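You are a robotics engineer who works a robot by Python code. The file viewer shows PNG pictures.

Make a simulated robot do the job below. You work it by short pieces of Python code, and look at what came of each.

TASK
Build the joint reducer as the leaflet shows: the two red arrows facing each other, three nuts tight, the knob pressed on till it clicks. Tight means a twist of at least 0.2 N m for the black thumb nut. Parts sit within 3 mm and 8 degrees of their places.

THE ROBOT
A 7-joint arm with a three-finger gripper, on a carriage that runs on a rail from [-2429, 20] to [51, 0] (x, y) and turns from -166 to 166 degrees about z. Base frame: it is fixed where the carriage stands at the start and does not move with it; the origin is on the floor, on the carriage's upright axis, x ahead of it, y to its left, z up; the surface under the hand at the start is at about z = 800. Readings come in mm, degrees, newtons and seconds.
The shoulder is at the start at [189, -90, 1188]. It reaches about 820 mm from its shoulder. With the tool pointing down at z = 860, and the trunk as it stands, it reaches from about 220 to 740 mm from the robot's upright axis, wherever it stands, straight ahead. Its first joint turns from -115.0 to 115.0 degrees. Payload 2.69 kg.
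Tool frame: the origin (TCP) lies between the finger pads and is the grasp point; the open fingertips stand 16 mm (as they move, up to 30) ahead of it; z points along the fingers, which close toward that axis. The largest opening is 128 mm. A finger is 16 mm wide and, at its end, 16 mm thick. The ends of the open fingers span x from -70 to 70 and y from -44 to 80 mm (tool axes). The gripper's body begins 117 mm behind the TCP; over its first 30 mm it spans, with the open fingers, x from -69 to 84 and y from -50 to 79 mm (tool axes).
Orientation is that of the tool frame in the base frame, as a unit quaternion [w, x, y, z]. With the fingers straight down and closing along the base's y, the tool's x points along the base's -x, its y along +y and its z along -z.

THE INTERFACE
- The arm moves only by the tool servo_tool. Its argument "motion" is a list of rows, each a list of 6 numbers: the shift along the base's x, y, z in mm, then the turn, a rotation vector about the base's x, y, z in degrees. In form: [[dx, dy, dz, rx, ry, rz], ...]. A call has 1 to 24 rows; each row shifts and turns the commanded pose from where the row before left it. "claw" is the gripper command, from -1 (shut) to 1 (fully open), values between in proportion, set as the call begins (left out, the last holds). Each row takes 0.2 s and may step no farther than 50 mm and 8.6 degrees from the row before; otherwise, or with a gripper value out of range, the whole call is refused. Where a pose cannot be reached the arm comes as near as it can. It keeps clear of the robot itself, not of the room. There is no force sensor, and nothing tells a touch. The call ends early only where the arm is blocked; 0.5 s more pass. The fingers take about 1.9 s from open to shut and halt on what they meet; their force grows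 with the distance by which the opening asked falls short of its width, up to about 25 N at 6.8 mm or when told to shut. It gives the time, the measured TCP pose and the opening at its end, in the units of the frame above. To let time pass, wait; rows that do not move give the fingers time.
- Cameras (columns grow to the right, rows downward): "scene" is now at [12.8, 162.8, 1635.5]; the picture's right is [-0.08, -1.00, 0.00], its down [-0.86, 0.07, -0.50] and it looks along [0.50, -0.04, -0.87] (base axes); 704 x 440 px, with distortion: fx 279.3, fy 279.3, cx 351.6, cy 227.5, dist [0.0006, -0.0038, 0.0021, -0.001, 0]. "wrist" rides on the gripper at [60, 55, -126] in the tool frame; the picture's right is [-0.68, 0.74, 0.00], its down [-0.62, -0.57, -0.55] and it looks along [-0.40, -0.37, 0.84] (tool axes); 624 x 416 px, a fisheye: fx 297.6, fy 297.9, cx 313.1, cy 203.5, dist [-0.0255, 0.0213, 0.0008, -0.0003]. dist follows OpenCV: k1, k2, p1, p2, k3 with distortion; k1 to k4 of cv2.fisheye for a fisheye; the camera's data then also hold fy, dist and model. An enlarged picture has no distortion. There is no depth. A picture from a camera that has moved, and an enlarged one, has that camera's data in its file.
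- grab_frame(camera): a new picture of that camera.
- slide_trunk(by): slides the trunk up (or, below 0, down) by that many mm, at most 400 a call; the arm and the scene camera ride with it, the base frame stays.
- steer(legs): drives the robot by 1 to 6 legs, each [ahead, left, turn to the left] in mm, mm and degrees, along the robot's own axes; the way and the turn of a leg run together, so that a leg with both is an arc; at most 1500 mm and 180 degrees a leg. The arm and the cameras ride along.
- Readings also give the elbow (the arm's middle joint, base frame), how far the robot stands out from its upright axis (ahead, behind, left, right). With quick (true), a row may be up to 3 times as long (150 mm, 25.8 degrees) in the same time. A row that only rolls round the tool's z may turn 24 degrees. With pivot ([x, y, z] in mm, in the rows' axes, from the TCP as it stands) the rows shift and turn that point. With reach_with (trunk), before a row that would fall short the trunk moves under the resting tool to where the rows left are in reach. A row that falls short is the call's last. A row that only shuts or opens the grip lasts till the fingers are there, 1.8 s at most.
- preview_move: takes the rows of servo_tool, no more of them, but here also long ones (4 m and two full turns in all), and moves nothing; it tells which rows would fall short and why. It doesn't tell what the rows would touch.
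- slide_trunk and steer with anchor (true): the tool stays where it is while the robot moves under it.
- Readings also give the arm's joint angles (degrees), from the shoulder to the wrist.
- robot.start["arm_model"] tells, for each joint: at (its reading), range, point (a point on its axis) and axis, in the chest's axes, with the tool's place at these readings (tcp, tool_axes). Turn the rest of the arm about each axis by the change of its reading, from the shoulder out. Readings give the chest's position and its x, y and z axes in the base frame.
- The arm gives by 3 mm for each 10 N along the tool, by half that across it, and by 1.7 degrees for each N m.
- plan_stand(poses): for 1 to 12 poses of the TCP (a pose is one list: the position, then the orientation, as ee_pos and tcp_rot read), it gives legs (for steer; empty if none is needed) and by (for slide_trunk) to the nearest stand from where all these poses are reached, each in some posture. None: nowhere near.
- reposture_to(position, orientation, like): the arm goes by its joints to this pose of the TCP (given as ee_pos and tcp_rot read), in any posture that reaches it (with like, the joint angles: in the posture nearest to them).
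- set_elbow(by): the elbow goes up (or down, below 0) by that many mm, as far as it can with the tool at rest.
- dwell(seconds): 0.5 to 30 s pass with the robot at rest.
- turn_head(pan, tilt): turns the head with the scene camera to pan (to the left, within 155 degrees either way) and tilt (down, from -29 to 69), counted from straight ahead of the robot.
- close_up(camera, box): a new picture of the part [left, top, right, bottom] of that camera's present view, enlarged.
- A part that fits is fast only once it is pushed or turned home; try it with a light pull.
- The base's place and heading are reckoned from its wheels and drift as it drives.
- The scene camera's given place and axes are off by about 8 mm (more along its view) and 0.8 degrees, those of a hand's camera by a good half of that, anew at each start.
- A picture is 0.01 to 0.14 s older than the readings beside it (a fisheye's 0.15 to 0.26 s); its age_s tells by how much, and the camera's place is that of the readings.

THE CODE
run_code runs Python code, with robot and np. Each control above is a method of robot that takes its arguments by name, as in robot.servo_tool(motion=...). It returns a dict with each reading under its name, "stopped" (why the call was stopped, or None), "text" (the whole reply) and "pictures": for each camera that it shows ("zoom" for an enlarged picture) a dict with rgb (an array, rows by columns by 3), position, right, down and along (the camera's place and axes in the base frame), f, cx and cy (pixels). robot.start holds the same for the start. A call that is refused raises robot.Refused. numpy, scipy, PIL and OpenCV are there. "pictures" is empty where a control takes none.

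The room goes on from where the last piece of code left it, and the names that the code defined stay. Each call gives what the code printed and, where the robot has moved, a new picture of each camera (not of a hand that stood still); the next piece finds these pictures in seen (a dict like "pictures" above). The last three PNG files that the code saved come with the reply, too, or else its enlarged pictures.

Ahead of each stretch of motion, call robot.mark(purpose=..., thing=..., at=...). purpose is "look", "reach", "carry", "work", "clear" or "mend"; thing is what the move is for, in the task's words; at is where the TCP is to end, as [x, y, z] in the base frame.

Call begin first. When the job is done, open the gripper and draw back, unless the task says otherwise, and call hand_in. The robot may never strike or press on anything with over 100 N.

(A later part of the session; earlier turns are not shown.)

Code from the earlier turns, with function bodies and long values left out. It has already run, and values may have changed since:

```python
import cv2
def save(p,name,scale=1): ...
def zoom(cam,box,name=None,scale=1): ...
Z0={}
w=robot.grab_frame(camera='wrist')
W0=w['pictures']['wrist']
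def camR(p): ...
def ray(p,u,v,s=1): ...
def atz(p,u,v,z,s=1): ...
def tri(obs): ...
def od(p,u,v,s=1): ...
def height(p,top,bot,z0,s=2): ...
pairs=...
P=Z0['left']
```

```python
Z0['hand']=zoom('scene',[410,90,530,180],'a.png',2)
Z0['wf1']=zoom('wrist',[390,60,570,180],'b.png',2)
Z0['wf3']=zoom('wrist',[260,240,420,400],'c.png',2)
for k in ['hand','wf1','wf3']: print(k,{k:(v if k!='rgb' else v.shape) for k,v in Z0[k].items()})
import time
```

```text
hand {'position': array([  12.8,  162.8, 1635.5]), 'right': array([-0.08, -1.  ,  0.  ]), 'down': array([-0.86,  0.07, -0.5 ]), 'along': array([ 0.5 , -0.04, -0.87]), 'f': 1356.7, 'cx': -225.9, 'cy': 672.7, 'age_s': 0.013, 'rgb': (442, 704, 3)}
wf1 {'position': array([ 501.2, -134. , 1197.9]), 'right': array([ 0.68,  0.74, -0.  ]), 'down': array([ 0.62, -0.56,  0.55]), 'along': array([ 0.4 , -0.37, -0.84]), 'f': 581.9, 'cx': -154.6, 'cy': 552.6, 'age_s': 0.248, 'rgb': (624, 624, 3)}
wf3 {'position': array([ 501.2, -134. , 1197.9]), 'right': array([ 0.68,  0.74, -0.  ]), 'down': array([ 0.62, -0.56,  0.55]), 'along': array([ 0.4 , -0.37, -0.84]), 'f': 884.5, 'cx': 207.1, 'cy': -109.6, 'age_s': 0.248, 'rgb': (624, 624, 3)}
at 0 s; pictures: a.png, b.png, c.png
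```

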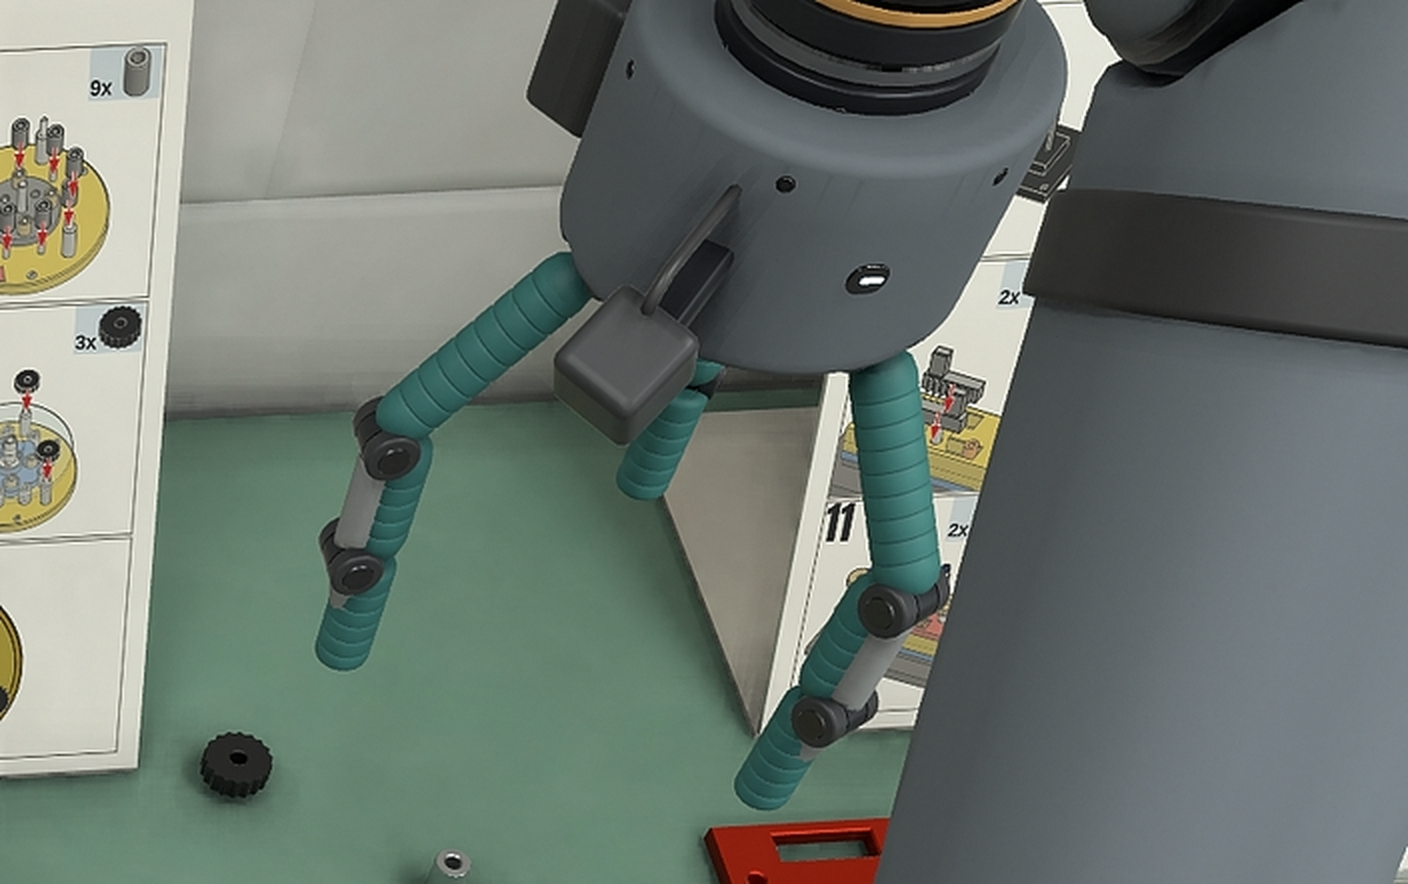

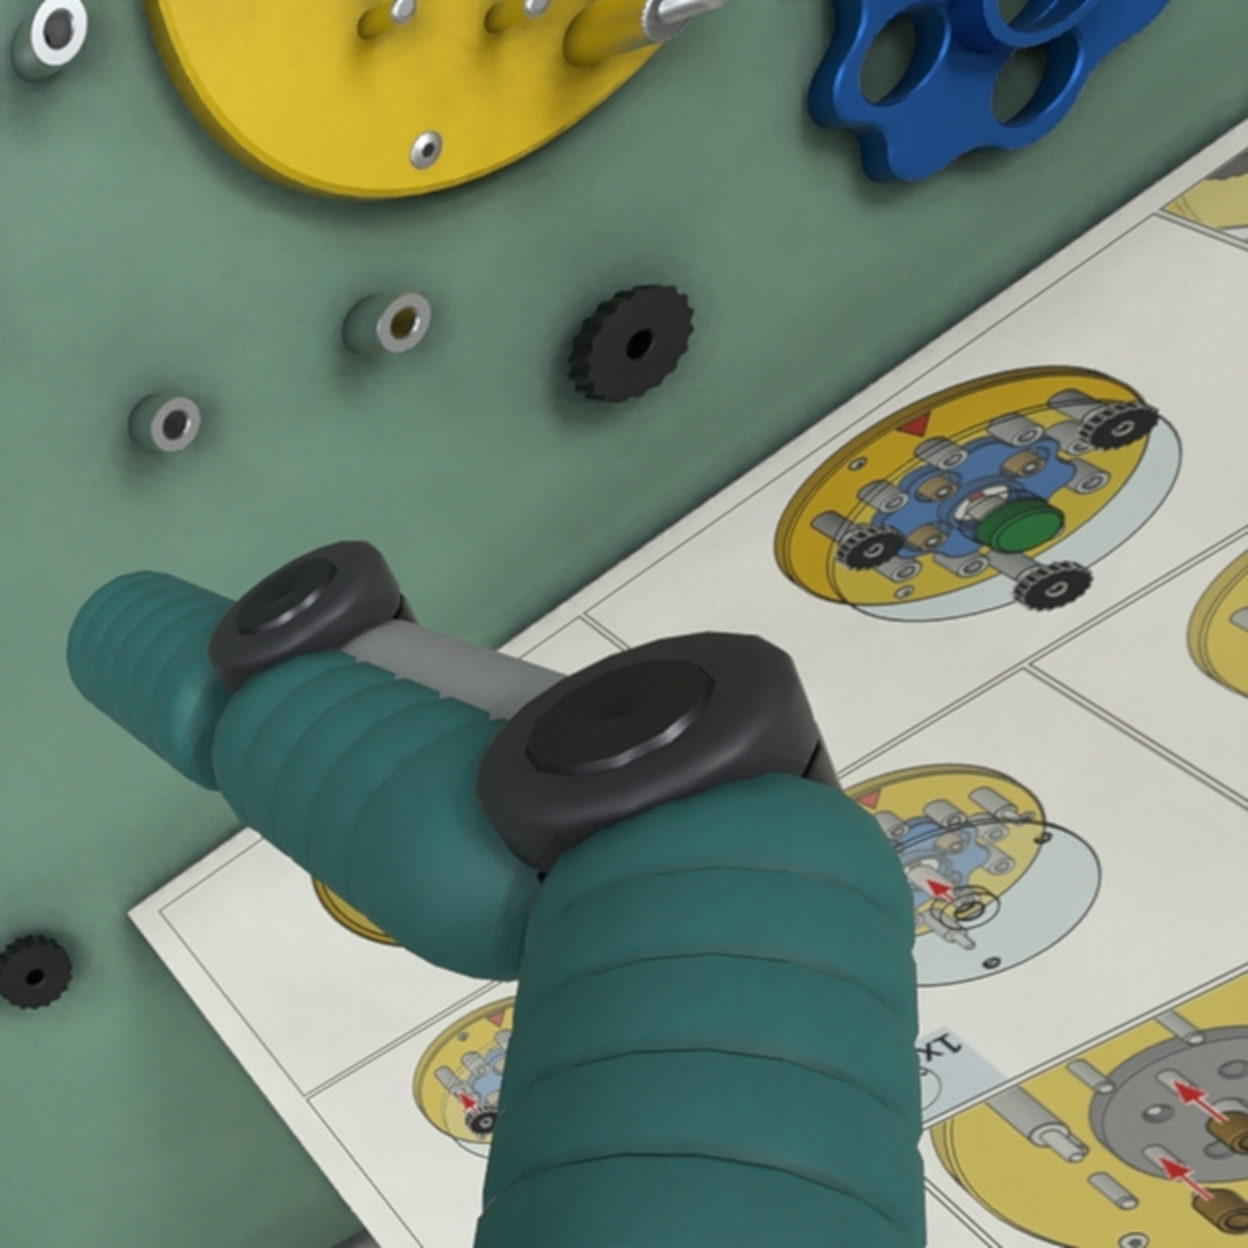

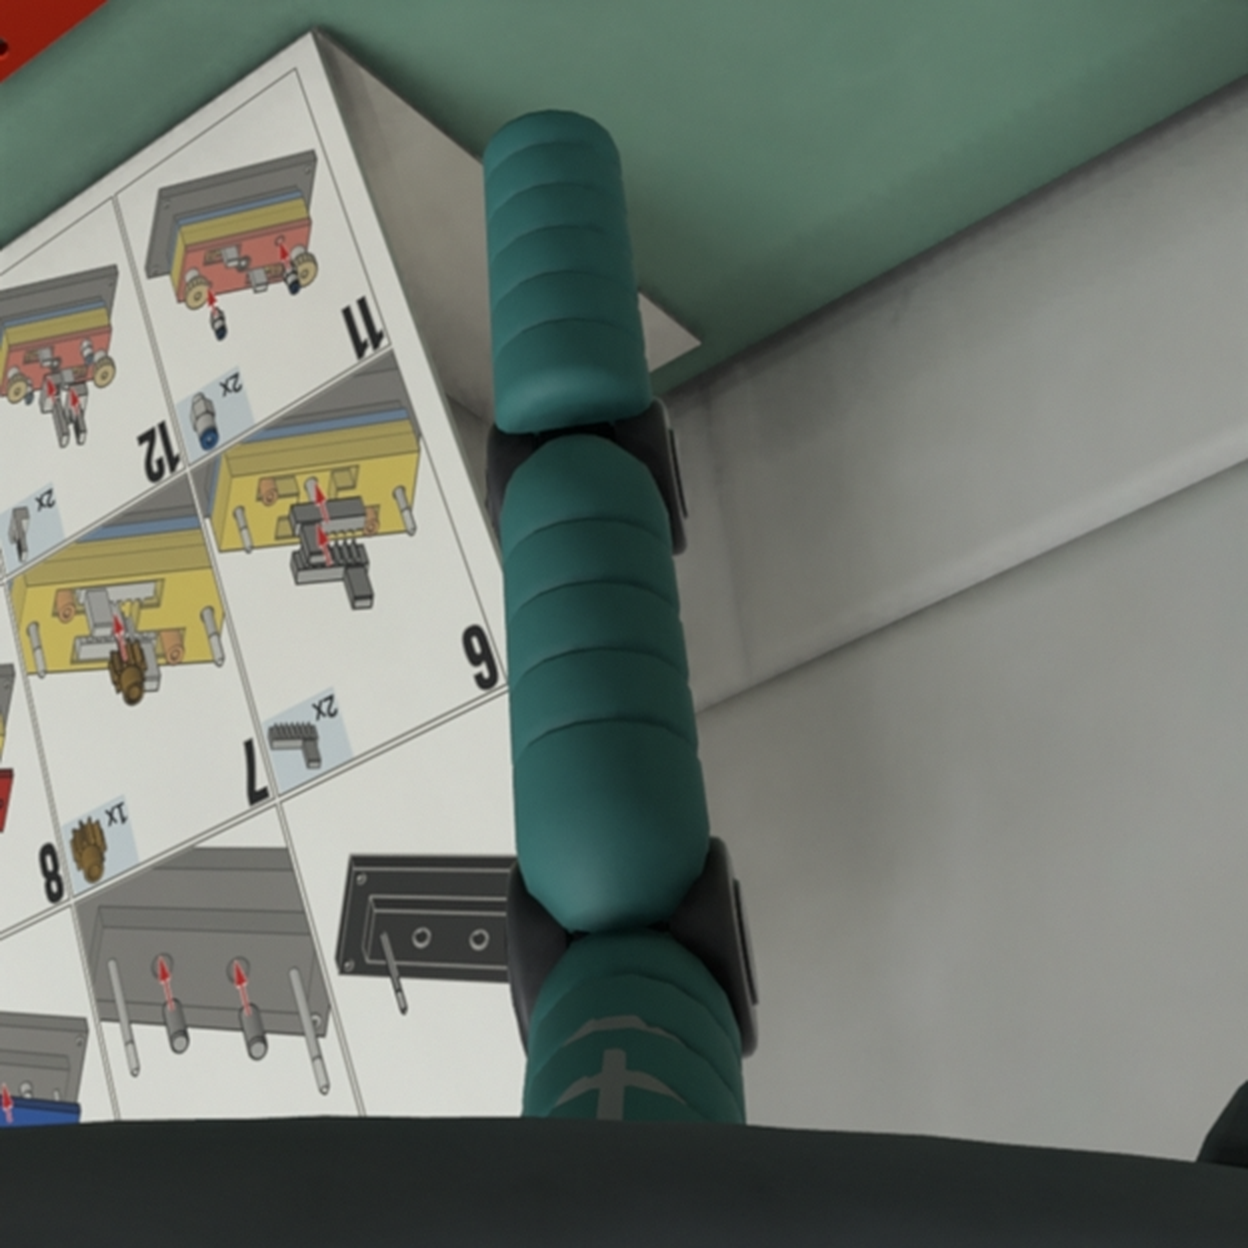

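```python
lib = r'''
import numpy as np, cv2, time
from PIL import Image, ImageDraw
from scipy.spatial.transform import Rotation as Rot
from scipy.optimize import least_squares
from scipy.ndimage import map_coordinates, gaussian_filter
def nomR(p):
    R=np.array([p['right'],p['down'],p['along']]).T
    U,_,Vt=np.linalg.svd(R); return U@Vt
def pose(p,corr=None):
    if 'pose' in p and corr is None: return p['pose']
    c=CAL[p['cam']] if corr is None else corr
    R=nomR(p); return p['position']+R@c[:3], R@Rot.from_rotvec(np.radians(c[3:6])).as_matrix()
def projc(p,Xc):
    Xc=np.atleast_2d(Xc)
    if p.get('model')=='fisheye':
        r=np.hypot(Xc[:,0],Xc[:,1]); th=np.arctan2(r,Xc[:,2]); k=p['dist']
        td=th*(1+k[0]*th**2+k[1]*th**4+k[2]*th**6+k[3]*th**8); s=td/np.maximum(r,1e-9)
        return np.c_[p['f']*Xc[:,0]*s+p['cx'],p['fy']*Xc[:,1]*s+p['cy']]
    x=Xc[:,0]/Xc[:,2]; y=Xc[:,1]/Xc[:,2]
    if p.get('model')=='radial':
        k1,k2,p1,p2,k3=p['dist']; r2=x*x+y*y; g=1+k1*r2+k2*r2*r2+k3*r2**3
        x,y=x*g+2*p1*x*y+p2*(r2+2*x*x), y*g+p1*(r2+2*y*y)+2*p2*x*y
    return np.c_[p['f']*x+p['cx'],p['f']*y+p['cy']]
def proj(p,X):
    o,R=pose(p); return projc(p,(np.atleast_2d(X)-o)@R)
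def camdir(p,u,v,s=1):
    u=(u+0.5)/s-0.5; v=(v+0.5)/s-0.5
    if p.get('model')=='fisheye':
        K=np.array([[p['f'],0,p['cx']],[0,p['fy'],p['cy']],[0,0,1]])
        x,y=cv2.fisheye.undistortPoints(np.array([[[u,v]]],float),K,p['dist'])[0,0]
    elif p.get('model')=='radial':
        K=np.array([[p['f'],0,p['cx']],[0,p['fy'],p['cy']],[0,0,1]])
        x,y=cv2.undistortPoints(np.array([[[u,v]]],float),K,p['dist'])[0,0]
    else:
        x=(u-p['cx'])/p['f']; y=(v-p['cy'])/p['f']
    d=np.array([x,y,1.]); return d/np.linalg.norm(d)
def od(p,u,v,s=1):
    o,R=pose(p); return o,R@camdir(p,u,v,s)
def atz(p,u,v,z,s=1):
    o,d=od(p,u,v,s); return o+d*(z-o[2])/d[2]
def frame(cam):
    p=robot.grab_frame(camera=cam)['pictures'][cam]; p['cam']=cam; return p
def zoom(cam,box,name=None,scale=1):
    p=robot.close_up(camera=cam,box=[float(b) for b in box])['pictures']['zoom']; p['cam']=cam
    if name: save(p,name,scale)
    return p
def zoom_at(full,X,rad=None,minw=None):
    H,W=full['rgb'].shape[:2]; u,v=proj(full,X)[0]
    if not(4<u<W-4 and 4<v<H-4): return None
    o,R=pose(full); d=np.linalg.norm(X-o)
    h=(minw or (80 if full['cam']=='wrist' else 60))/2
    if rad: h=max(h,full['f']*rad/d*1.1)
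    b=[max(0,u-h),max(0,v-h),min(W,u+h),min(H,v+h)]
    p=zoom(full['cam'],[round(x) for x in b])
    if 'pose' in full: p['pose']=full['pose']
    return p
def sample(p,X,order=1):
    uv=proj(p,X.reshape(-1,3)); im=p['rgb']
    out=np.stack([map_coordinates(im[...,c].astype(np.float32),[uv[:,1],uv[:,0]],order=order,cval=np.nan) for c in range(3)],-1)
    return out.reshape(X.shape[:-1]+(3,))
def rectify(p,X,half,n=240):
    # top view: up = +x, left = +y
    g=((np.arange(n)+0.5)/n*2-1)*half
    G=np.zeros((n,n,3)); G[...,0]=X[0]-g[:,None]; G[...,1]=X[1]-g[None,:]; G[...,2]=X[2]
    return np.nan_to_num(sample(p,G)).clip(0,255).astype(np.uint8)
def edges(p,c,r,win,pol,ang,chan=None,sm=0.08):
    rr=r+np.arange(-win,win+1e-6,0.025)
    G=np.zeros((len(ang),len(rr),3)); G[...,0]=c[0]+np.cos(ang)[:,None]*rr; G[...,1]=c[1]+np.sin(ang)[:,None]*rr; G[...,2]=c[2]
    S=sample(p,G); bad=np.isnan(S).any((1,2)); S=np.nan_to_num(S)
    D=gaussian_filter(S,(0.7,sm/0.025,0),order=(0,1,0),mode='nearest')/0.025
    if pol==0: E=np.linalg.norm(D,axis=2)/1.7
    else: E=pol*(D@(np.array(chan if chan is not None else [1/3,1/3,1/3])))
    i=E.argmax(1); w=E[np.arange(len(ang)),i]; ok=(i>0)&(i<len(rr)-1)&~bad&(w>0)
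    return rr[i],np.where(ok,w,0)
def circfit(p,X,circs,win=(1.5,0.8,0.5),fixr=False,n=90,sm=None):
    # circs: list of (r,pol[,chan[,(a0,a1)[,dz]]]); pol +1: brighter outside
    c=np.array(X,float); rs=[k[0] for k in circs]
    o,R=pose(p); px=np.linalg.norm(c-o)/1800
    sm=sm or max(0.08,px*0.7)
    for wi in win:
        pts=[];ws=[];ids=[]
        for j,k in enumerate(circs):
            ang=np.radians(np.linspace(*(k[3] if len(k)>3 and k[3] is not None else (0,360)),n,endpoint=False))
            cc=c+[0,0,k[4] if len(k)>4 else 0]
            r,w=edges(p,cc,rs[j],max(wi,px*1.5),k[1],ang,k[2] if len(k)>2 else None,sm)
            m=w>0
            if m.sum()<5: continue
            w=np.minimum(w/np.percentile(w[m],60),1); m=w>0.2
            pts.append(np.c_[c[0]+r*np.cos(ang),c[1]+r*np.sin(ang)][m]); ws.append(w[m]); ids.append(np.full(m.sum(),j))
        if not pts: return None
        pts=np.vstack(pts);ws=np.concatenate(ws);ids=np.concatenate(ids); r0=np.array([k[0] for k in circs],float)
        def f(q): return np.r_[(np.hypot(*(pts-q[:2]).T)-q[2:][ids])*ws,(q[2:]-r0)*(0.3 if not fixr else 0)]
        sc=max(0.06,wi*0.15,px*0.3)
        if fixr:
            s=least_squares(lambda q:f(np.r_[q,r0]),c[:2],loss='cauchy',f_scale=sc); q=np.r_[s.x,r0]
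        else:
            s=least_squares(f,np.r_[c[:2],rs],loss='cauchy',f_scale=sc); q=s.x
        c[:2]=q[:2]; rs=list(q[2:])
    e=np.hypot(*(pts-c[:2]).T)-np.array(rs)[ids]
    d=(c-o)@R
    return dict(c=c,r=np.array(rs),pts=pts,inl=float((np.abs(e)<max(0.12,px*0.6)).sum()/(n*len(circs))),d=d/np.linalg.norm(d),p=p)
def tile(fit,label='',half=None,n=240):
    half=half or max(fit['r'])*1.5+1
    im=Image.fromarray(rectify(fit['p'],fit['c'],half,n)); d=ImageDraw.Draw(im); s=n/2/half
    for q in fit['pts']:
        u=n/2-(q[1]-fit['c'][1])*s; v=n/2-(q[0]-fit['c'][0])*s; d.point((u,v),fill=(255,255,0))
    for r in fit['r']:
        for a in np.radians(np.arange(0,360,15)): d.point((n/2+r*s*np.cos(a),n/2+r*s*np.sin(a)),fill=(255,0,0))
    d.line((n/2-4,n/2,n/2+4,n/2),fill=(255,0,0)); d.line((n/2,n/2-4,n/2,n/2+4),fill=(255,0,0))
    d.text((2,2),label+' %.2f'%fit['inl'],fill=(255,255,255)); return im
def sheet(ims,name,cols=6):
    if not ims: return
    w=max(i.width for i in ims);h=max(i.height for i in ims); cols=min(cols,len(ims)); rows=-(-len(ims)//cols)
    S=Image.new('RGB',(w*cols,h*rows))
    for i,m in enumerate(ims): S.paste(m,(i%cols*w,i//cols*h))
    S.save(name)
def pol2(c,r,a,z): return np.array([c[0]+r*np.cos(np.radians(a)),c[1]+r*np.sin(np.radians(a)),z])
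'''
open('lib.py','w').write(lib); exec(lib)
CAL={'scene':np.zeros(6),'wrist':np.zeros(6)}
for k in Z0: Z0[k]['cam']='wrist' if k.startswith('wf') else 'scene'
W0['cam']='wrist'
F={}
for n,k,uv,z in [('R1','r1',(1053,713),820),('R2','r2',(1146,382),820),('R3','r2',(1278,442),820),('R4','r2',(310,537),820),('R5','r2',(518,581),820),('R6','base',(1276,504),820),('R7','r1',(469,592),820),('R8','r1',(106,702),820),('R9','base',(352,811),820),
 ('B1','r1',(469,312),812),('B2','r1',(469,441),812),('B3','r1',(700,572),812),('B4','cover',(834,364),812),
 ('N1','r1',(655,190),810),('N2','r2',(863,244),810),('N3','r2',(123,423),810),('K','r1',(1035,502),813),
 ('S1','base',(304,423),812),('S2','base',(888,718),812),('S3','base',(874,159),812),('PC','base',(696,313),846),
 ('SH','left',(246,497),846),('CC','left',(797,486),808),('DH','cover',(1168,311),818)]:
    F[n]=atz(Z0[k],*uv,z,2)
for i,uv in enumerate([(716,598),(880,535),(953,399),(902,256),(757,172),(584,182),(458,282),(439,429),(540,555)]): F['P%d'%i]=atz(Z0['base'],*uv,827,2)
for i,uv in enumerate([(816,581),(946,414),(765,314),(632,476)]): F['CP%d'%i]=atz(Z0['left'],*uv,820,2)
for i,uv in enumerate([(891,539),(864,402),(706,433),(731,571)]): F['CH%d'%i]=atz(Z0['left'],*uv,808,2)
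for k,v in F.items(): print(k,v)
def circs_of(n):
    if n[0]=='R': return [(3.5,1),(6.4,-1)]
    if n[0]=='B': return [(3.4,1),(5.3,0)]
    if n[0]=='N': return [(3.2,1)]
    if n=='K': return [(14,0)]
    if n=='SH': return [(4.4,1),(7,-1)]
    if n[0]=='S': return [(1.4,1),(3.8,1,[0.5,0.2,-0.7])]
    if n=='PC': return [(3.8,1,[0.4,0.3,-0.7])]
    if n[0]=='P': return [(2.8,1,[0.4,0.3,-0.7])]
    if n=='CC': return [(4.5,1)]
    if n[:2]=='CH': return [(3.5,1)]
    if n[:2]=='CP': return [(2.7,-1)]
    if n=='DH': return [(13.5,0),(16,0)]
t=time.time(); S0=frame('scene'); ims=[]; V0s={}
for n in F:
    p=zoom_at(S0,F[n]); f=circfit(p,F[n],circs_of(n)); V0s[n]=f; ims.append(tile(f,n,n=180))
sheet(ims,'a.png',7); print(time.time()-t)
```

```text
R1 [ 432.07 -171.35  820.  ]
R2 [ 665.95 -241.01  820.  ]
R3 [ 640.81 -273.71  820.  ]
R4 [629.42  11.14 820.  ]
R5 [609.14 -45.61 820.  ]
R6 [516.99 -23.85 820.  ]
R7 [469.95 -57.77 820.  ]
R8 [450.3   20.68 820.  ]
R9 [469.43 139.44 820.  ]
B1 [543.8  -72.38 812.  ]
B2 [511.22 -66.53 812.  ]
B3 [ 475.29 -109.03  812.  ]
B4 [661.73 234.12 812.  ]
N1 [ 573.66 -119.59  810.  ]
N2 [ 734.11 -173.31  810.  ]
N3 [683.22  58.8  810.  ]
K [ 485.89 -182.66  813.  ]
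S1 [552.49 141.84 812.  ]
S2 [484.59  46.89 812.  ]
S3 [600.92  35.21 812.  ]
PC [547.1   74.58 846.  ]
SH [476.4  321.98 846.  ]
CC [493.51 240.54 808.  ]
DH [666.13 156.29 818.  ]
P0 [501.72  75.17 827.  ]
P1 [511.96  45.98 827.  ]
P2 [538.48  30.05 827.  ]
P3 [569.03  35.15 827.  ]
P4 [589.08  58.54 827.  ]
P5 [589.41  89.29 827.  ]
P6 [569.86 113.3  827.  ]
P7 [539.54 119.12 827.  ]
P8 [512.68 104.09 827.  ]
CP0 [468.92 236.77 820.  ]
CP1 [497.97 215.21 820.  ]
CP2 [519.25 243.94 820.  ]
CP3 [490.53 265.71 820.  ]
CH0 [482.4  225.61 808.  ]
CH1 [508.48 229.28 808.  ]
CH2 [504.69 255.14 808.  ]
CH3 [478.59 251.46 808.  ]
35.183690309524536
at 0 s; pictures: a.png
```

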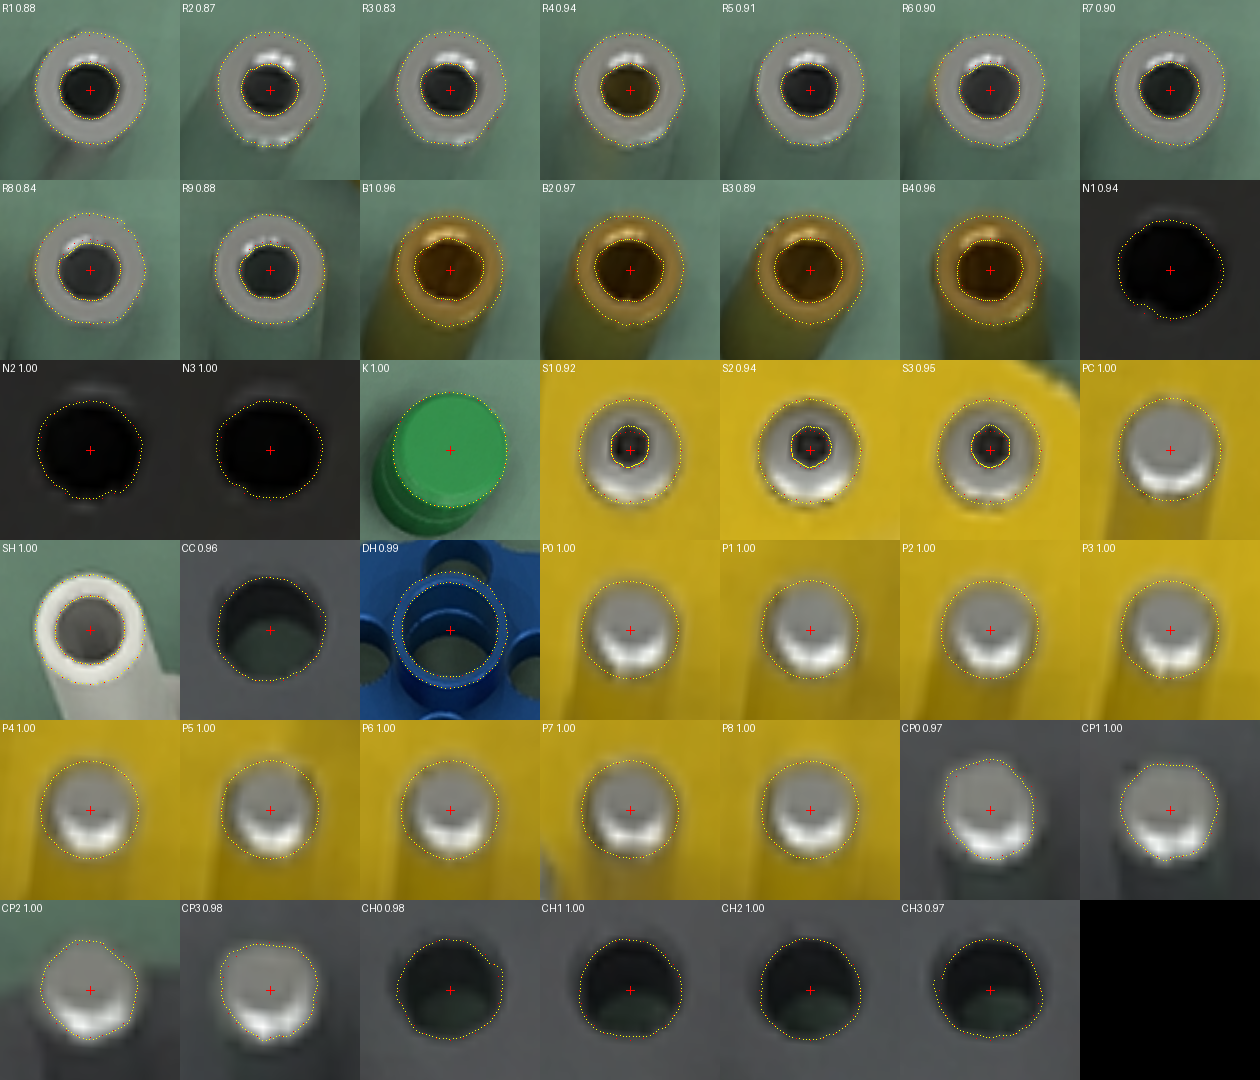

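```python
lib2=r'''
def pnp(full,obs,sig=(5,1.0)):
    # obs: list of (X, dir in cam frame); gives a refined pose of this view
    o0,R0=pose(full,CAL[full['cam']])
    def f(q):
        o=o0+q[:3]; R=R0@Rot.from_rotvec(np.radians(q[3:])).as_matrix(); r=[]
        for X,d in obs:
            v=(X-o)@R; r+=list((v-d*(v@d))/0.15)
        return np.r_[r,q[:3]/sig[0],q[3:]/sig[1]]
    s=least_squares(f,np.zeros(6),loss='soft_l1'); q=s.x
    return (o0+q[:3],R0@Rot.from_rotvec(np.radians(q[3:])).as_matrix()),q,np.linalg.norm(f(q)[:-6].reshape(-1,3),axis=1)*0.15
def measure(full,names,name='a.png',win=(1.5,0.8,0.5),n=180,cols=7):
    V={};ims=[]
    for k in names:
        cs=circs_of(k); p=zoom_at(full,F[k],rad=max(c[0] for c in cs)*1.6+2)
        if p is None: continue
        f=circfit(p,F[k],cs,win=win)
        if f is None: continue
        V[k]=f; ims.append(tile(f,k,n=n))
    if name: sheet(ims,name,cols)
    return V
'''
open('lib2.py','w').write(lib2); exec(lib2)
for n in F: F[n]=V0s[n]['c'].copy()
obs=[(F[n],camdir(W0,*b,2)) for n,(k,a,b) in zip(['R1','K','N1','B1','R2','R3','N2','N3','R4','R5'],pairs)]
W0['pose'],q,e=pnp(W0,obs);print(q,e)
V0w=measure(W0,['R1','R2','R3','R4','R5','B1','B2','B3','N1','N2','N3','K','S3','DH'])
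Z0['wf2']=zoom('wrist',[70,120,220,270])
Z0['wf1b']=zoom('wrist',[395,65,495,165])
Z0['wf1c']=zoom('wrist',[460,80,560,180])
Z0['wf2b']=zoom('wrist',[120,110,220,210])
Z0['wf2c']=zoom('wrist',[50,165,150,265])
Z0['wf3b']=zoom('wrist',[285,245,385,345])
Z0['sf1']=zoom('scene',[415,125,475,165]);Z0['sf2']=zoom('scene',[455,135,515,175])
sheet([Image.fromarray(Z0[k]['rgb']) for k in ['wf1b','wf1c','wf2b','wf2c']],'b.png',2)
print({k:(v if k!='pictures' else 0) for k,v in robot.start.items() if k not in('text','arm_model')})
```

```text
[-0.28  6.5  -1.23 -0.69 -0.44  0.43] [0.57 0.08 2.15 0.19 0.19 0.41 1.27 1.68 0.82 0.26]
{'stopped': None, 'time': 0.0, 'ee_pos': [561.3, -188.2, 1072.0], 'tcp_rot': [0.0, 0.0, 1.0, 0.0], 'gripper_width': 127.8, 'joint angles': [34.8, -19.9, 28.5, 93.0, -18.9, 68.8, -33.8], 'elbow': [350.7, -132.2, 1443.6], 'trunk travel left (down, up)': [-825.0, 165.0], 'robot x, y, heading': [1.1, -2.9, -0.1], 'stands out': [641.0, 2640.0, 222.0, 247.0], 'chest position': [0.5, 0.3, 1207.3], 'chest axes': [[1.0, 0.0, 0.0], [0.0, 1.0, 0.0], [0.0, 0.0, 1.0]], 'head pan, tilt': [-4.7, 60.1], 'pictures': 0}
at 0 s; pictures: a.png, b.png
```

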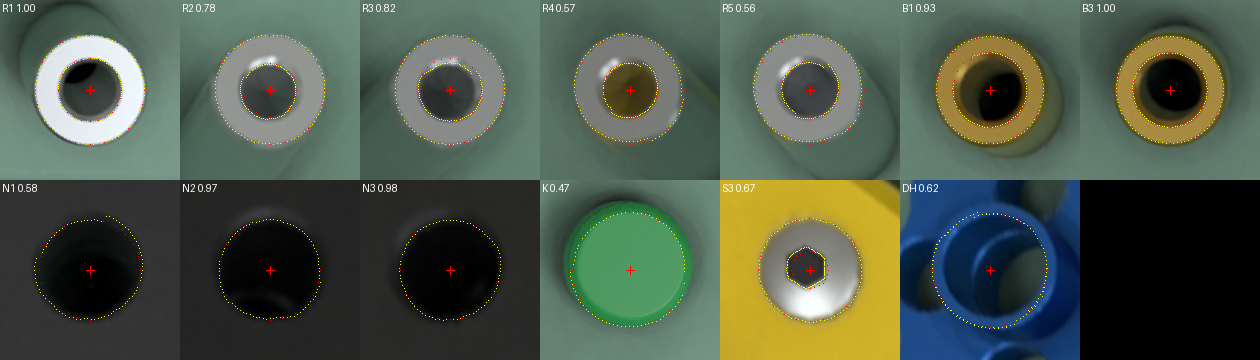

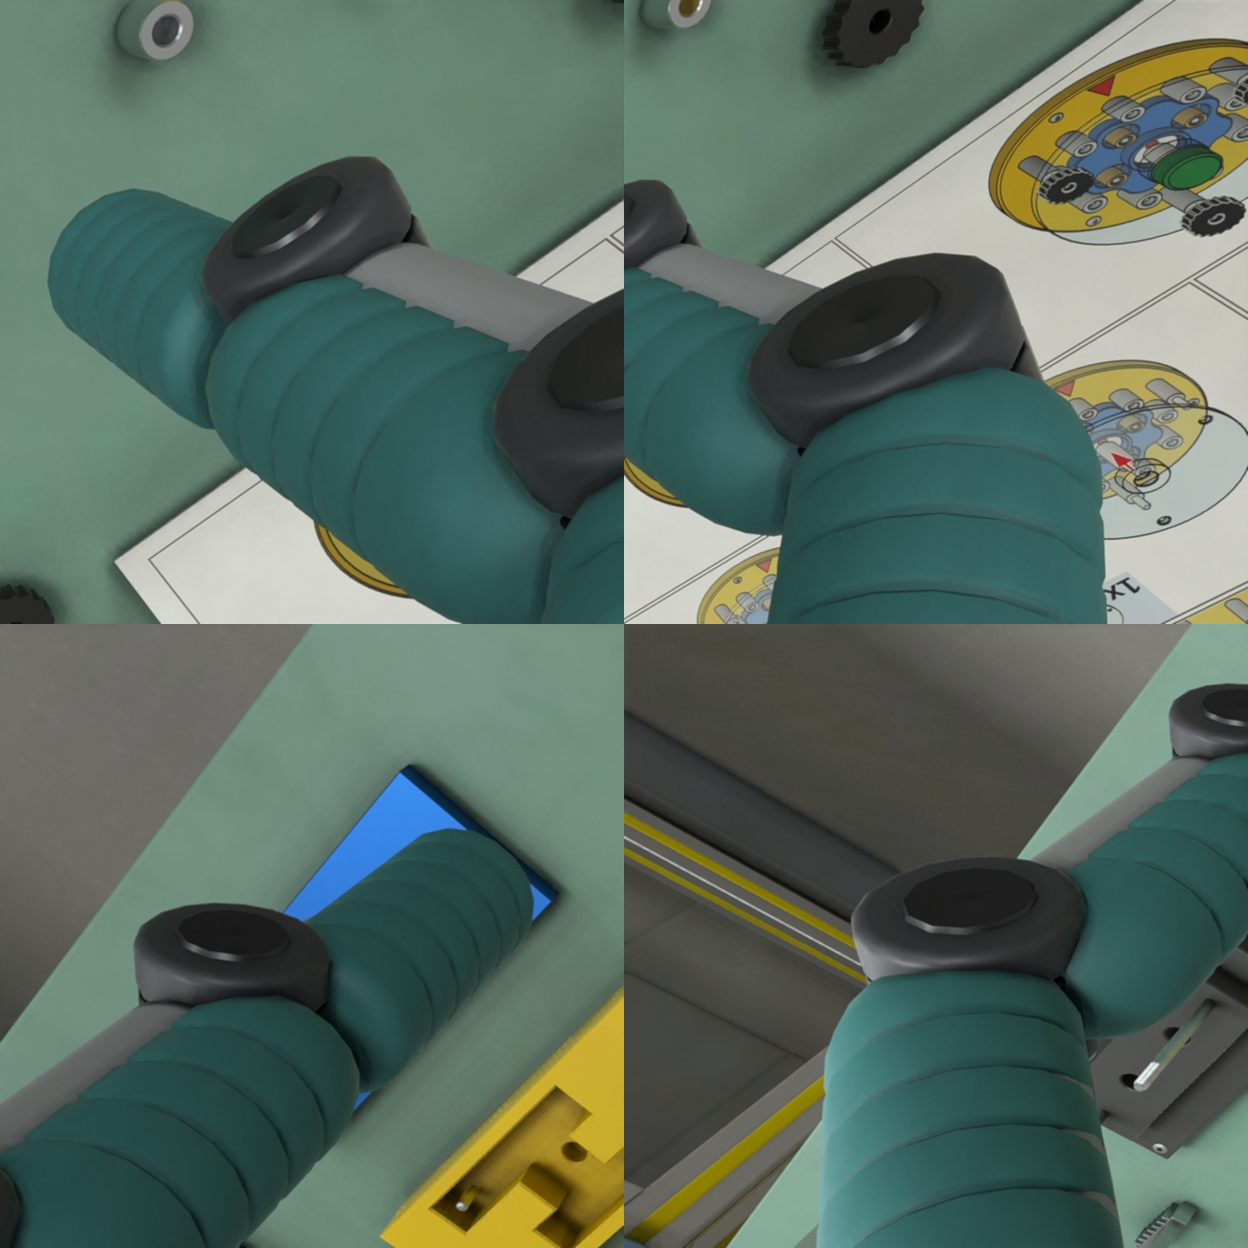

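```python
lib3=r'''
RD=np.diag([-1.,1,-1])
def Rz(a): return Rot.from_euler('z',a,degrees=True).as_matrix()
def toolR(r):
    w,x,y,z=r['tcp_rot']; return Rot.from_quat([x,y,z,w]).as_matrix()
def yaw_tilt(R):
    M=R@RD.T; psi=np.degrees(np.arctan2(M[1,0]-M[0,1],M[0,0]+M[1,1]))
    return psi,np.degrees(Rot.from_matrix(M@Rz(-psi)).as_rotvec())[:2]
def plan(wps,start=None,acc=450.,blend=25.):
    # wps: (x,y,z,psi,speed[,blend]); gives poses each 0.2 s
    P=[np.array(CMD if start is None else start,float)]+[np.array(w[:4],float) for w in wps]
    V=[w[4] for w in wps]; Bl=[w[5] if len(w)>5 else blend for w in wps]
    L=lambda d:np.sqrt(d[...,0]**2+d[...,1]**2+d[...,2]**2+(0.5*d[...,3])**2)
    pts=[P[0]];vs=[V[0]];cur=P[0]
    for i in range(1,len(P)):
        last=i==len(P)-1; l0=L(P[i]-P[i-1])
        if l0<1e-6: continue
        b=0 if last else min(Bl[i-1],l0*0.5,L(P[i+1]-P[i])*0.5)
        a=P[i]-(P[i]-P[i-1])/l0*b
        for t in np.linspace(0,1,60)[1:]: pts.append(cur+(a-cur)*t);vs.append(V[i-1])
        cur=a
        if b>0:
            c=P[i]+(P[i+1]-P[i])/L(P[i+1]-P[i])*b
            for t in np.linspace(0,1,30)[1:]:
                pts.append((1-t)**2*a+2*t*(1-t)*P[i]+t*t*c); vs.append(min(V[i-1]*(1-t)+V[i]*t,max(25,np.sqrt(acc*b*1.4))))
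            cur=c
    pts=np.array(pts);vs=np.array(vs,float); keep=np.r_[True,L(np.diff(pts,axis=0))>1e-9]; pts=pts[keep];vs=vs[keep]
    if len(pts)<2: return P[-1][None]
    d=np.diff(pts,axis=0); ds=L(d)
    vs[1:]=np.minimum(vs[1:],40*ds/np.maximum(np.abs(d[:,3]),1e-9)); vs=np.minimum(vs,235); vs[0]=vs[-1]=0
    for i in range(1,len(vs)): vs[i]=min(vs[i],np.sqrt(vs[i-1]**2+2*acc*ds[i-1]))
    for i in range(len(vs)-2,-1,-1): vs[i]=min(vs[i],np.sqrt(vs[i+1]**2+2*acc*ds[i]))
    T=np.r_[0,np.cumsum(2*ds/np.maximum(vs[1:]+vs[:-1],1e-6))]; n=max(1,int(np.ceil(T[-1]/0.2)))
    while True:
        tt=np.linspace(0,T[-1],n+1); Q=np.stack([np.interp(tt,T,pts[:,k]) for k in range(4)],1); D=np.diff(Q,axis=0)
        if np.abs(D[:,3]).max()<8.5 and np.linalg.norm(D[:,:3],axis=1).max()<49.5: return Q[1:]
        n+=1
def rows_of(Q,start=None):
    D=np.diff(np.vstack([CMD if start is None else start,Q]),axis=0)
    return [[float(d[0]),float(d[1]),float(d[2]),0.,0.,float(d[3])] for d in D]
def clawv(w): return float(np.clip(w/64.-1,-1,1))
def report(r,tag=''):
    global LAST
    LAST=r; psi,t=yaw_tilt(toolR(r))
    LOG.append((tag,np.array(CMD),np.array(r['ee_pos']),psi,t,r['gripper_width'],r['joint angles'],r['chest position']))
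    print(tag,'t',r['time'],'cmd',np.array(CMD),'meas-cmd',np.array(r['ee_pos'])-CMD[:3],'dpsi %.2f'%((psi-CMD[3]+180)%360-180),'tilt',t,'w',r['gripper_width'],'J',r['joint angles'],'chest z',r['chest position'][2],'STOP '+str(r['stopped']) if r['stopped'] else '')
def run(Q,w=None,tag=''):
    global CMD
    Q=np.atleast_2d(Q); k=-(-len(Q)//24)
    for part in np.array_split(Q,k):
        kw={} if w is None else {'claw':clawv(w)}
        r=robot.servo_tool(motion=rows_of(part),**kw); CMD=part[-1].copy(); w=None
        if r['stopped']: report(r,tag); print(r['text']); raise RuntimeError('stopped')
    report(r,tag); return r
def go(wps,w=None,tag='',**k): return run(plan(wps,**k),w,tag)
def grip(w,tag='grip'):
    r=robot.servo_tool(motion=[[0.]*6],claw=clawv(w)); report(r,tag); return r
def mark(purpose,thing,at): robot.mark(purpose=purpose,thing=thing,at=[float(round(a,1)) for a in at[:3]])
'''
open('lib3.py','w').write(lib3); exec(lib3)
LOG=[]; CMD=np.array([561.3,-188.2,1072.0,0.])
wp=[(530,60,975,-10,220)]
Q=plan(wp);print(Q)
print(robot.preview_move(motion=rows_of(Q))['text'])
print(robot.preview_move(motion=[[493.5-561.3,240.5+188.2,830-1072,0,0,-24.8]])['text'])
for X in [(734,-173,830),(641,-274,835),(683,59,830),(660,380,835),(432,-171,835)]:
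    print(X,robot.preview_move(motion=[[X[0]-561.3,X[1]+188.2,X[2]-1072,0,0,0]])['text'])
```

```text
[[ 560.34 -180.59 1069.02   -0.31]
 [ 557.51 -158.17 1060.27   -1.21]
 [ 552.96 -122.05 1046.15   -2.67]
 [ 548.09  -83.42 1031.05   -4.22]
 [ 543.21  -44.78 1015.95   -5.78]
 [ 538.34   -6.15 1000.85   -7.33]
 [ 533.79   29.97  986.73   -8.79]
 [ 530.96   52.39  977.98   -9.69]
 [ 530.     60.    975.    -10.  ]]
every row is in reach
every row is in reach
(734, -173, 830) would fall short: row 1 (row 1: the arm can't take that pose from this posture; short by 26.0 mm and 0.0 degrees; no clear posture reaches the last pose from here; it does with the tool turned by [0.0, -15.0, 0.0] degrees about the base axes; with reach_with the robot looks for a place from which the rows are in reach)
(641, -274, 835) every row is in reach
(683, 59, 830) every row is in reach
(660, 380, 835) would fall short: row 1 (row 1: the arm can't take that pose from this posture; short by 52.0 mm and 0.0 degrees; no clear posture reaches the last pose from here; it does with the tool turned by [11.0, -11.0, 0.0] degrees about the base axes; with reach_with the robot looks for a place from which the rows are in reach)
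(432, -171, 835) every row is in reach
at 0 s; pictures: scene, wrist
```

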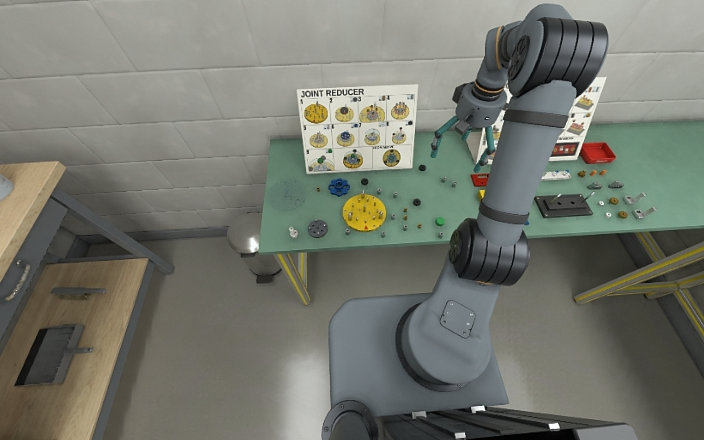

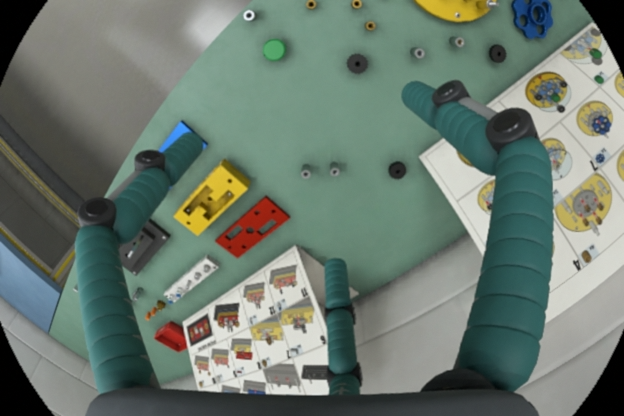

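```python
P=Z0['cover']
print([atz(P,*uv,804,2) for uv in [(352,259),(100,581),(564,558)]],atz(P,329,430,816,2),atz(P,32,480,804,2),atz(P,646,440,804,2))
cov=np.mean([atz(P,*uv,804,2) for uv in [(352,259),(100,581),(564,558)]],0);print(cov)
q=[0,0,1,0]
poses=[[734,-173,830]+q,[734,-173,900]+q,[641,-274,835]+q,[cov[0],cov[1],832]+q,[cov[0],cov[1],900]+q,[432,-171,835]+q,[450,20,835]+q,[476,322,850]+q,[546,75,900]+q]
r=robot.plan_stand(poses=poses);print(r['text'])
print(robot.preview_move(motion=[[cov[0]-561.3,cov[1]+188.2,832-1072,0,0,0]])['text'])
for X in [(734-45,-173,830),(cov[0]-45,cov[1],832),(432-45,-171,835),(450-45,20,835)]:
    print(X,robot.preview_move(motion=[[X[0]-561.3,X[1]+188.2,X[2]-1072,0,0,0]])['text'])
print(atz(Z0['r1'],200,877,800,2),atz(Z0['r1'],1180,822,800,2),atz(Z0['r2'],728,262,800,2),atz(Z0['cover'],652,135,800,2))
p=zoom('scene',[300,230,560,440],'a.png',2)
```

```text
[array([708.58, 347.95, 804.  ]), array([619.77, 401.91, 804.  ]), array([617.61, 297.19, 804.  ])] [649.03 348.93 816.  ] [649.53 419.17 804.  ] [649.51 278.58 804.  ]
[648.66 349.02 804.  ]
legs: None
by: None
would fall short: row 1 (row 1: the arm can't take that pose from this posture; short by 13.0 mm and 0.0 degrees; no clear posture reaches the last pose from here; it does with the tool turned by [15.0, 0.0, 0.0] degrees about the base axes; with reach_with the robot looks for a place from which the rows are in reach)
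(689, -173, 830) every row is in reach
(np.float64(603.6556288953235), np.float64(349.01759512359564), 832) every row is in reach
(387, -171, 835) every row is in reach
(405, 20, 835) every row is in reach
[418.95   3.66 800.  ] [ 415.07 -199.46  800.  ] [ 739.03 -134.49  800.  ] [744.51 277.6  800.  ]
at 0 s; pictures: scene, wrist, a.png
```

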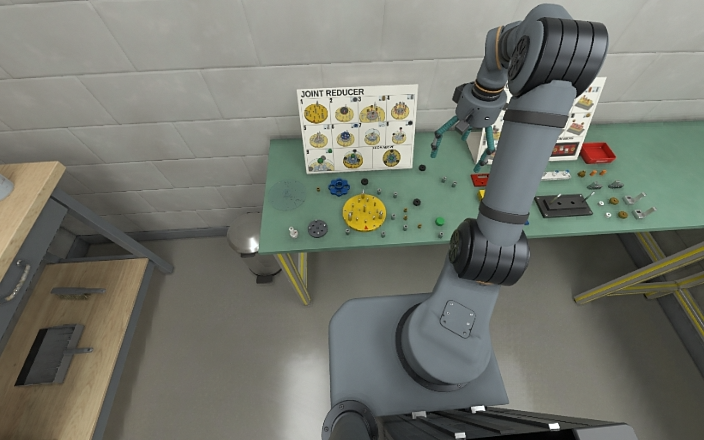

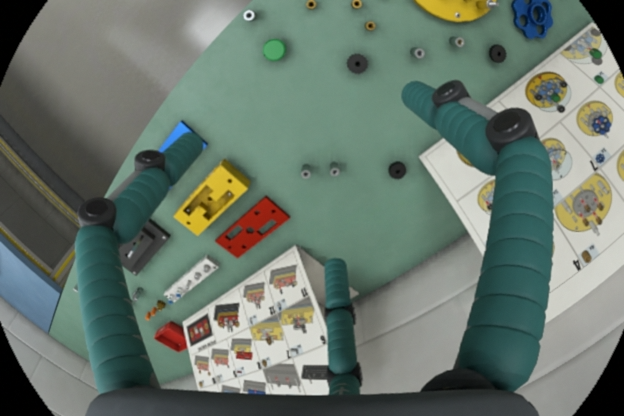

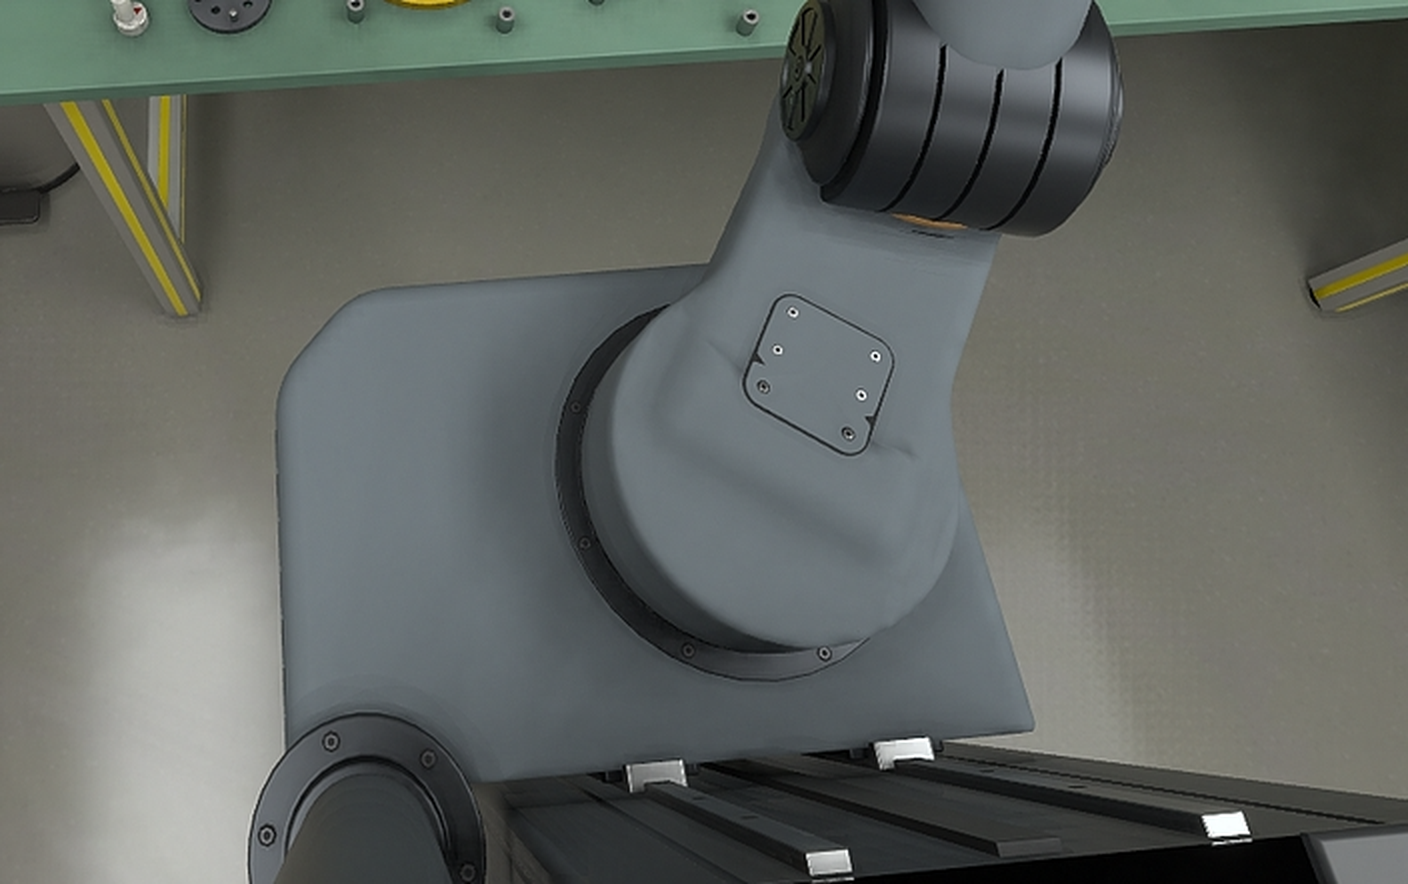

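```python
mark('reach','grey carrier disc',[609,-188,1072])
r=robot.steer(legs=[[48,0,0]]); print(r['text'])
CMD=np.array(list(r['ee_pos'])+[yaw_tilt(toolR(r))[0]]); report(r,'steer')
```

```text
time: 1.3
ee_pos: [609.1, -188.1, 1072.8]
tcp_rot: [-0.001, 0.0, 1.0, 0.0]
gripper_width: 127.8
joint angles: [34.8, -19.9, 28.5, 93.0, -18.9, 68.8, -33.8]
elbow: [397.1, -132.3, 1443.1]
trunk travel left (down, up): [-825.0, 165.0]
robot x, y, heading: [51.1, 0.6, -0.1]
stands out: [642.0, 2687.0, 222.0, 247.0]
chest position: [48.9, 0.4, 1208.0]
chest axes: [[1.0, 0.0, -0.0012], [0.0, 1.0, 0.0], [0.0012, 0.0, 1.0]]
head pan, tilt: [-4.7, 60.1]
steer t 1.3 cmd [ 609.1 -188.1 1072.8    0. ] meas-cmd [0. 0. 0.] dpsi 0.00 tilt [0.   0.11] w 127.8 J [34.8, -19.9, 28.5, 93.0, -18.9, 68.8, -33.8] chest z 1208.0
at 1 s; pictures: scene, wrist
```

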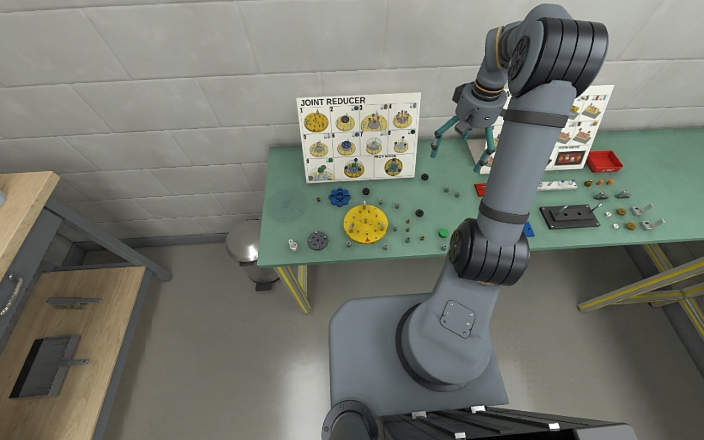

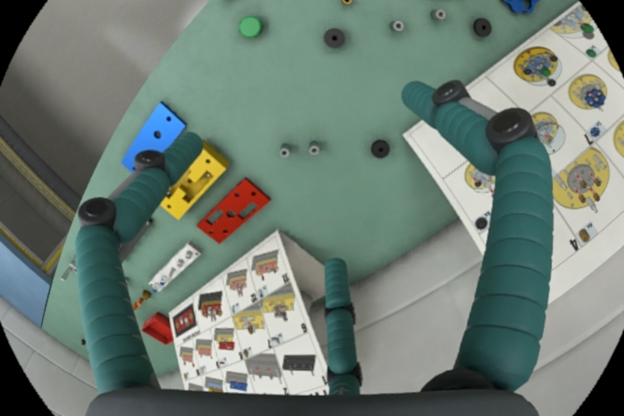

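```python
S1=frame('scene'); W1=frame('wrist'); print(S1['position'],S1['along'].tolist(),seen['scene']['position'],seen['scene']['along'].tolist()); print(W1['position'],W1['along'].tolist(),seen['wrist']['position'])
V1s=measure(S1,list(F),'a.png',win=(2,0.8,0.5),n=150,cols=9)
D=np.array([V1s[k]['c']-V0s[k]['c'] for k in V1s]);print(np.median(D,0),D.std(0))
W1['pose']=pose(W1,np.r_[nomR(W0).T@(W0['pose'][0]-W0['position']),np.degrees(Rot.from_matrix(nomR(W0).T@W0['pose'][1]).as_rotvec())])
V1w=measure(W1,['R2','R3','R4','R5','N1','N2','N3'],'b.png',win=(2,0.8,0.5))
F['COV']=cov.copy()
Z1={'cover':zoom_at(S1,cov,rad=80),'disc':zoom_at(S1,F['DH'],rad=60),'shaft':zoom_at(S1,F['SH']-[0,0,20]),'base':zoom_at(S1,F['PC']-[0,0,30],rad=80),'car':zoom_at(S1,F['CC'])}
sheet([Image.fromarray(Z1[k]['rgb']) for k in ['cover','disc','shaft','car']],'c.png',2)
```

```text
[  61.8  162.9 1635.4] [0.4953, -0.0405, -0.8678] [  61.8  162.9 1635.4] [0.4953, -0.0405, -0.8678]
[ 549.6 -133.7 1197. ] [0.4024, -0.3715, -0.8367] [ 549.6 -133.7 1197. ]
[1.05 0.3  0.  ] [0.14 0.07 0.  ]
at 1 s; pictures: a.png, b.png, c.png
```

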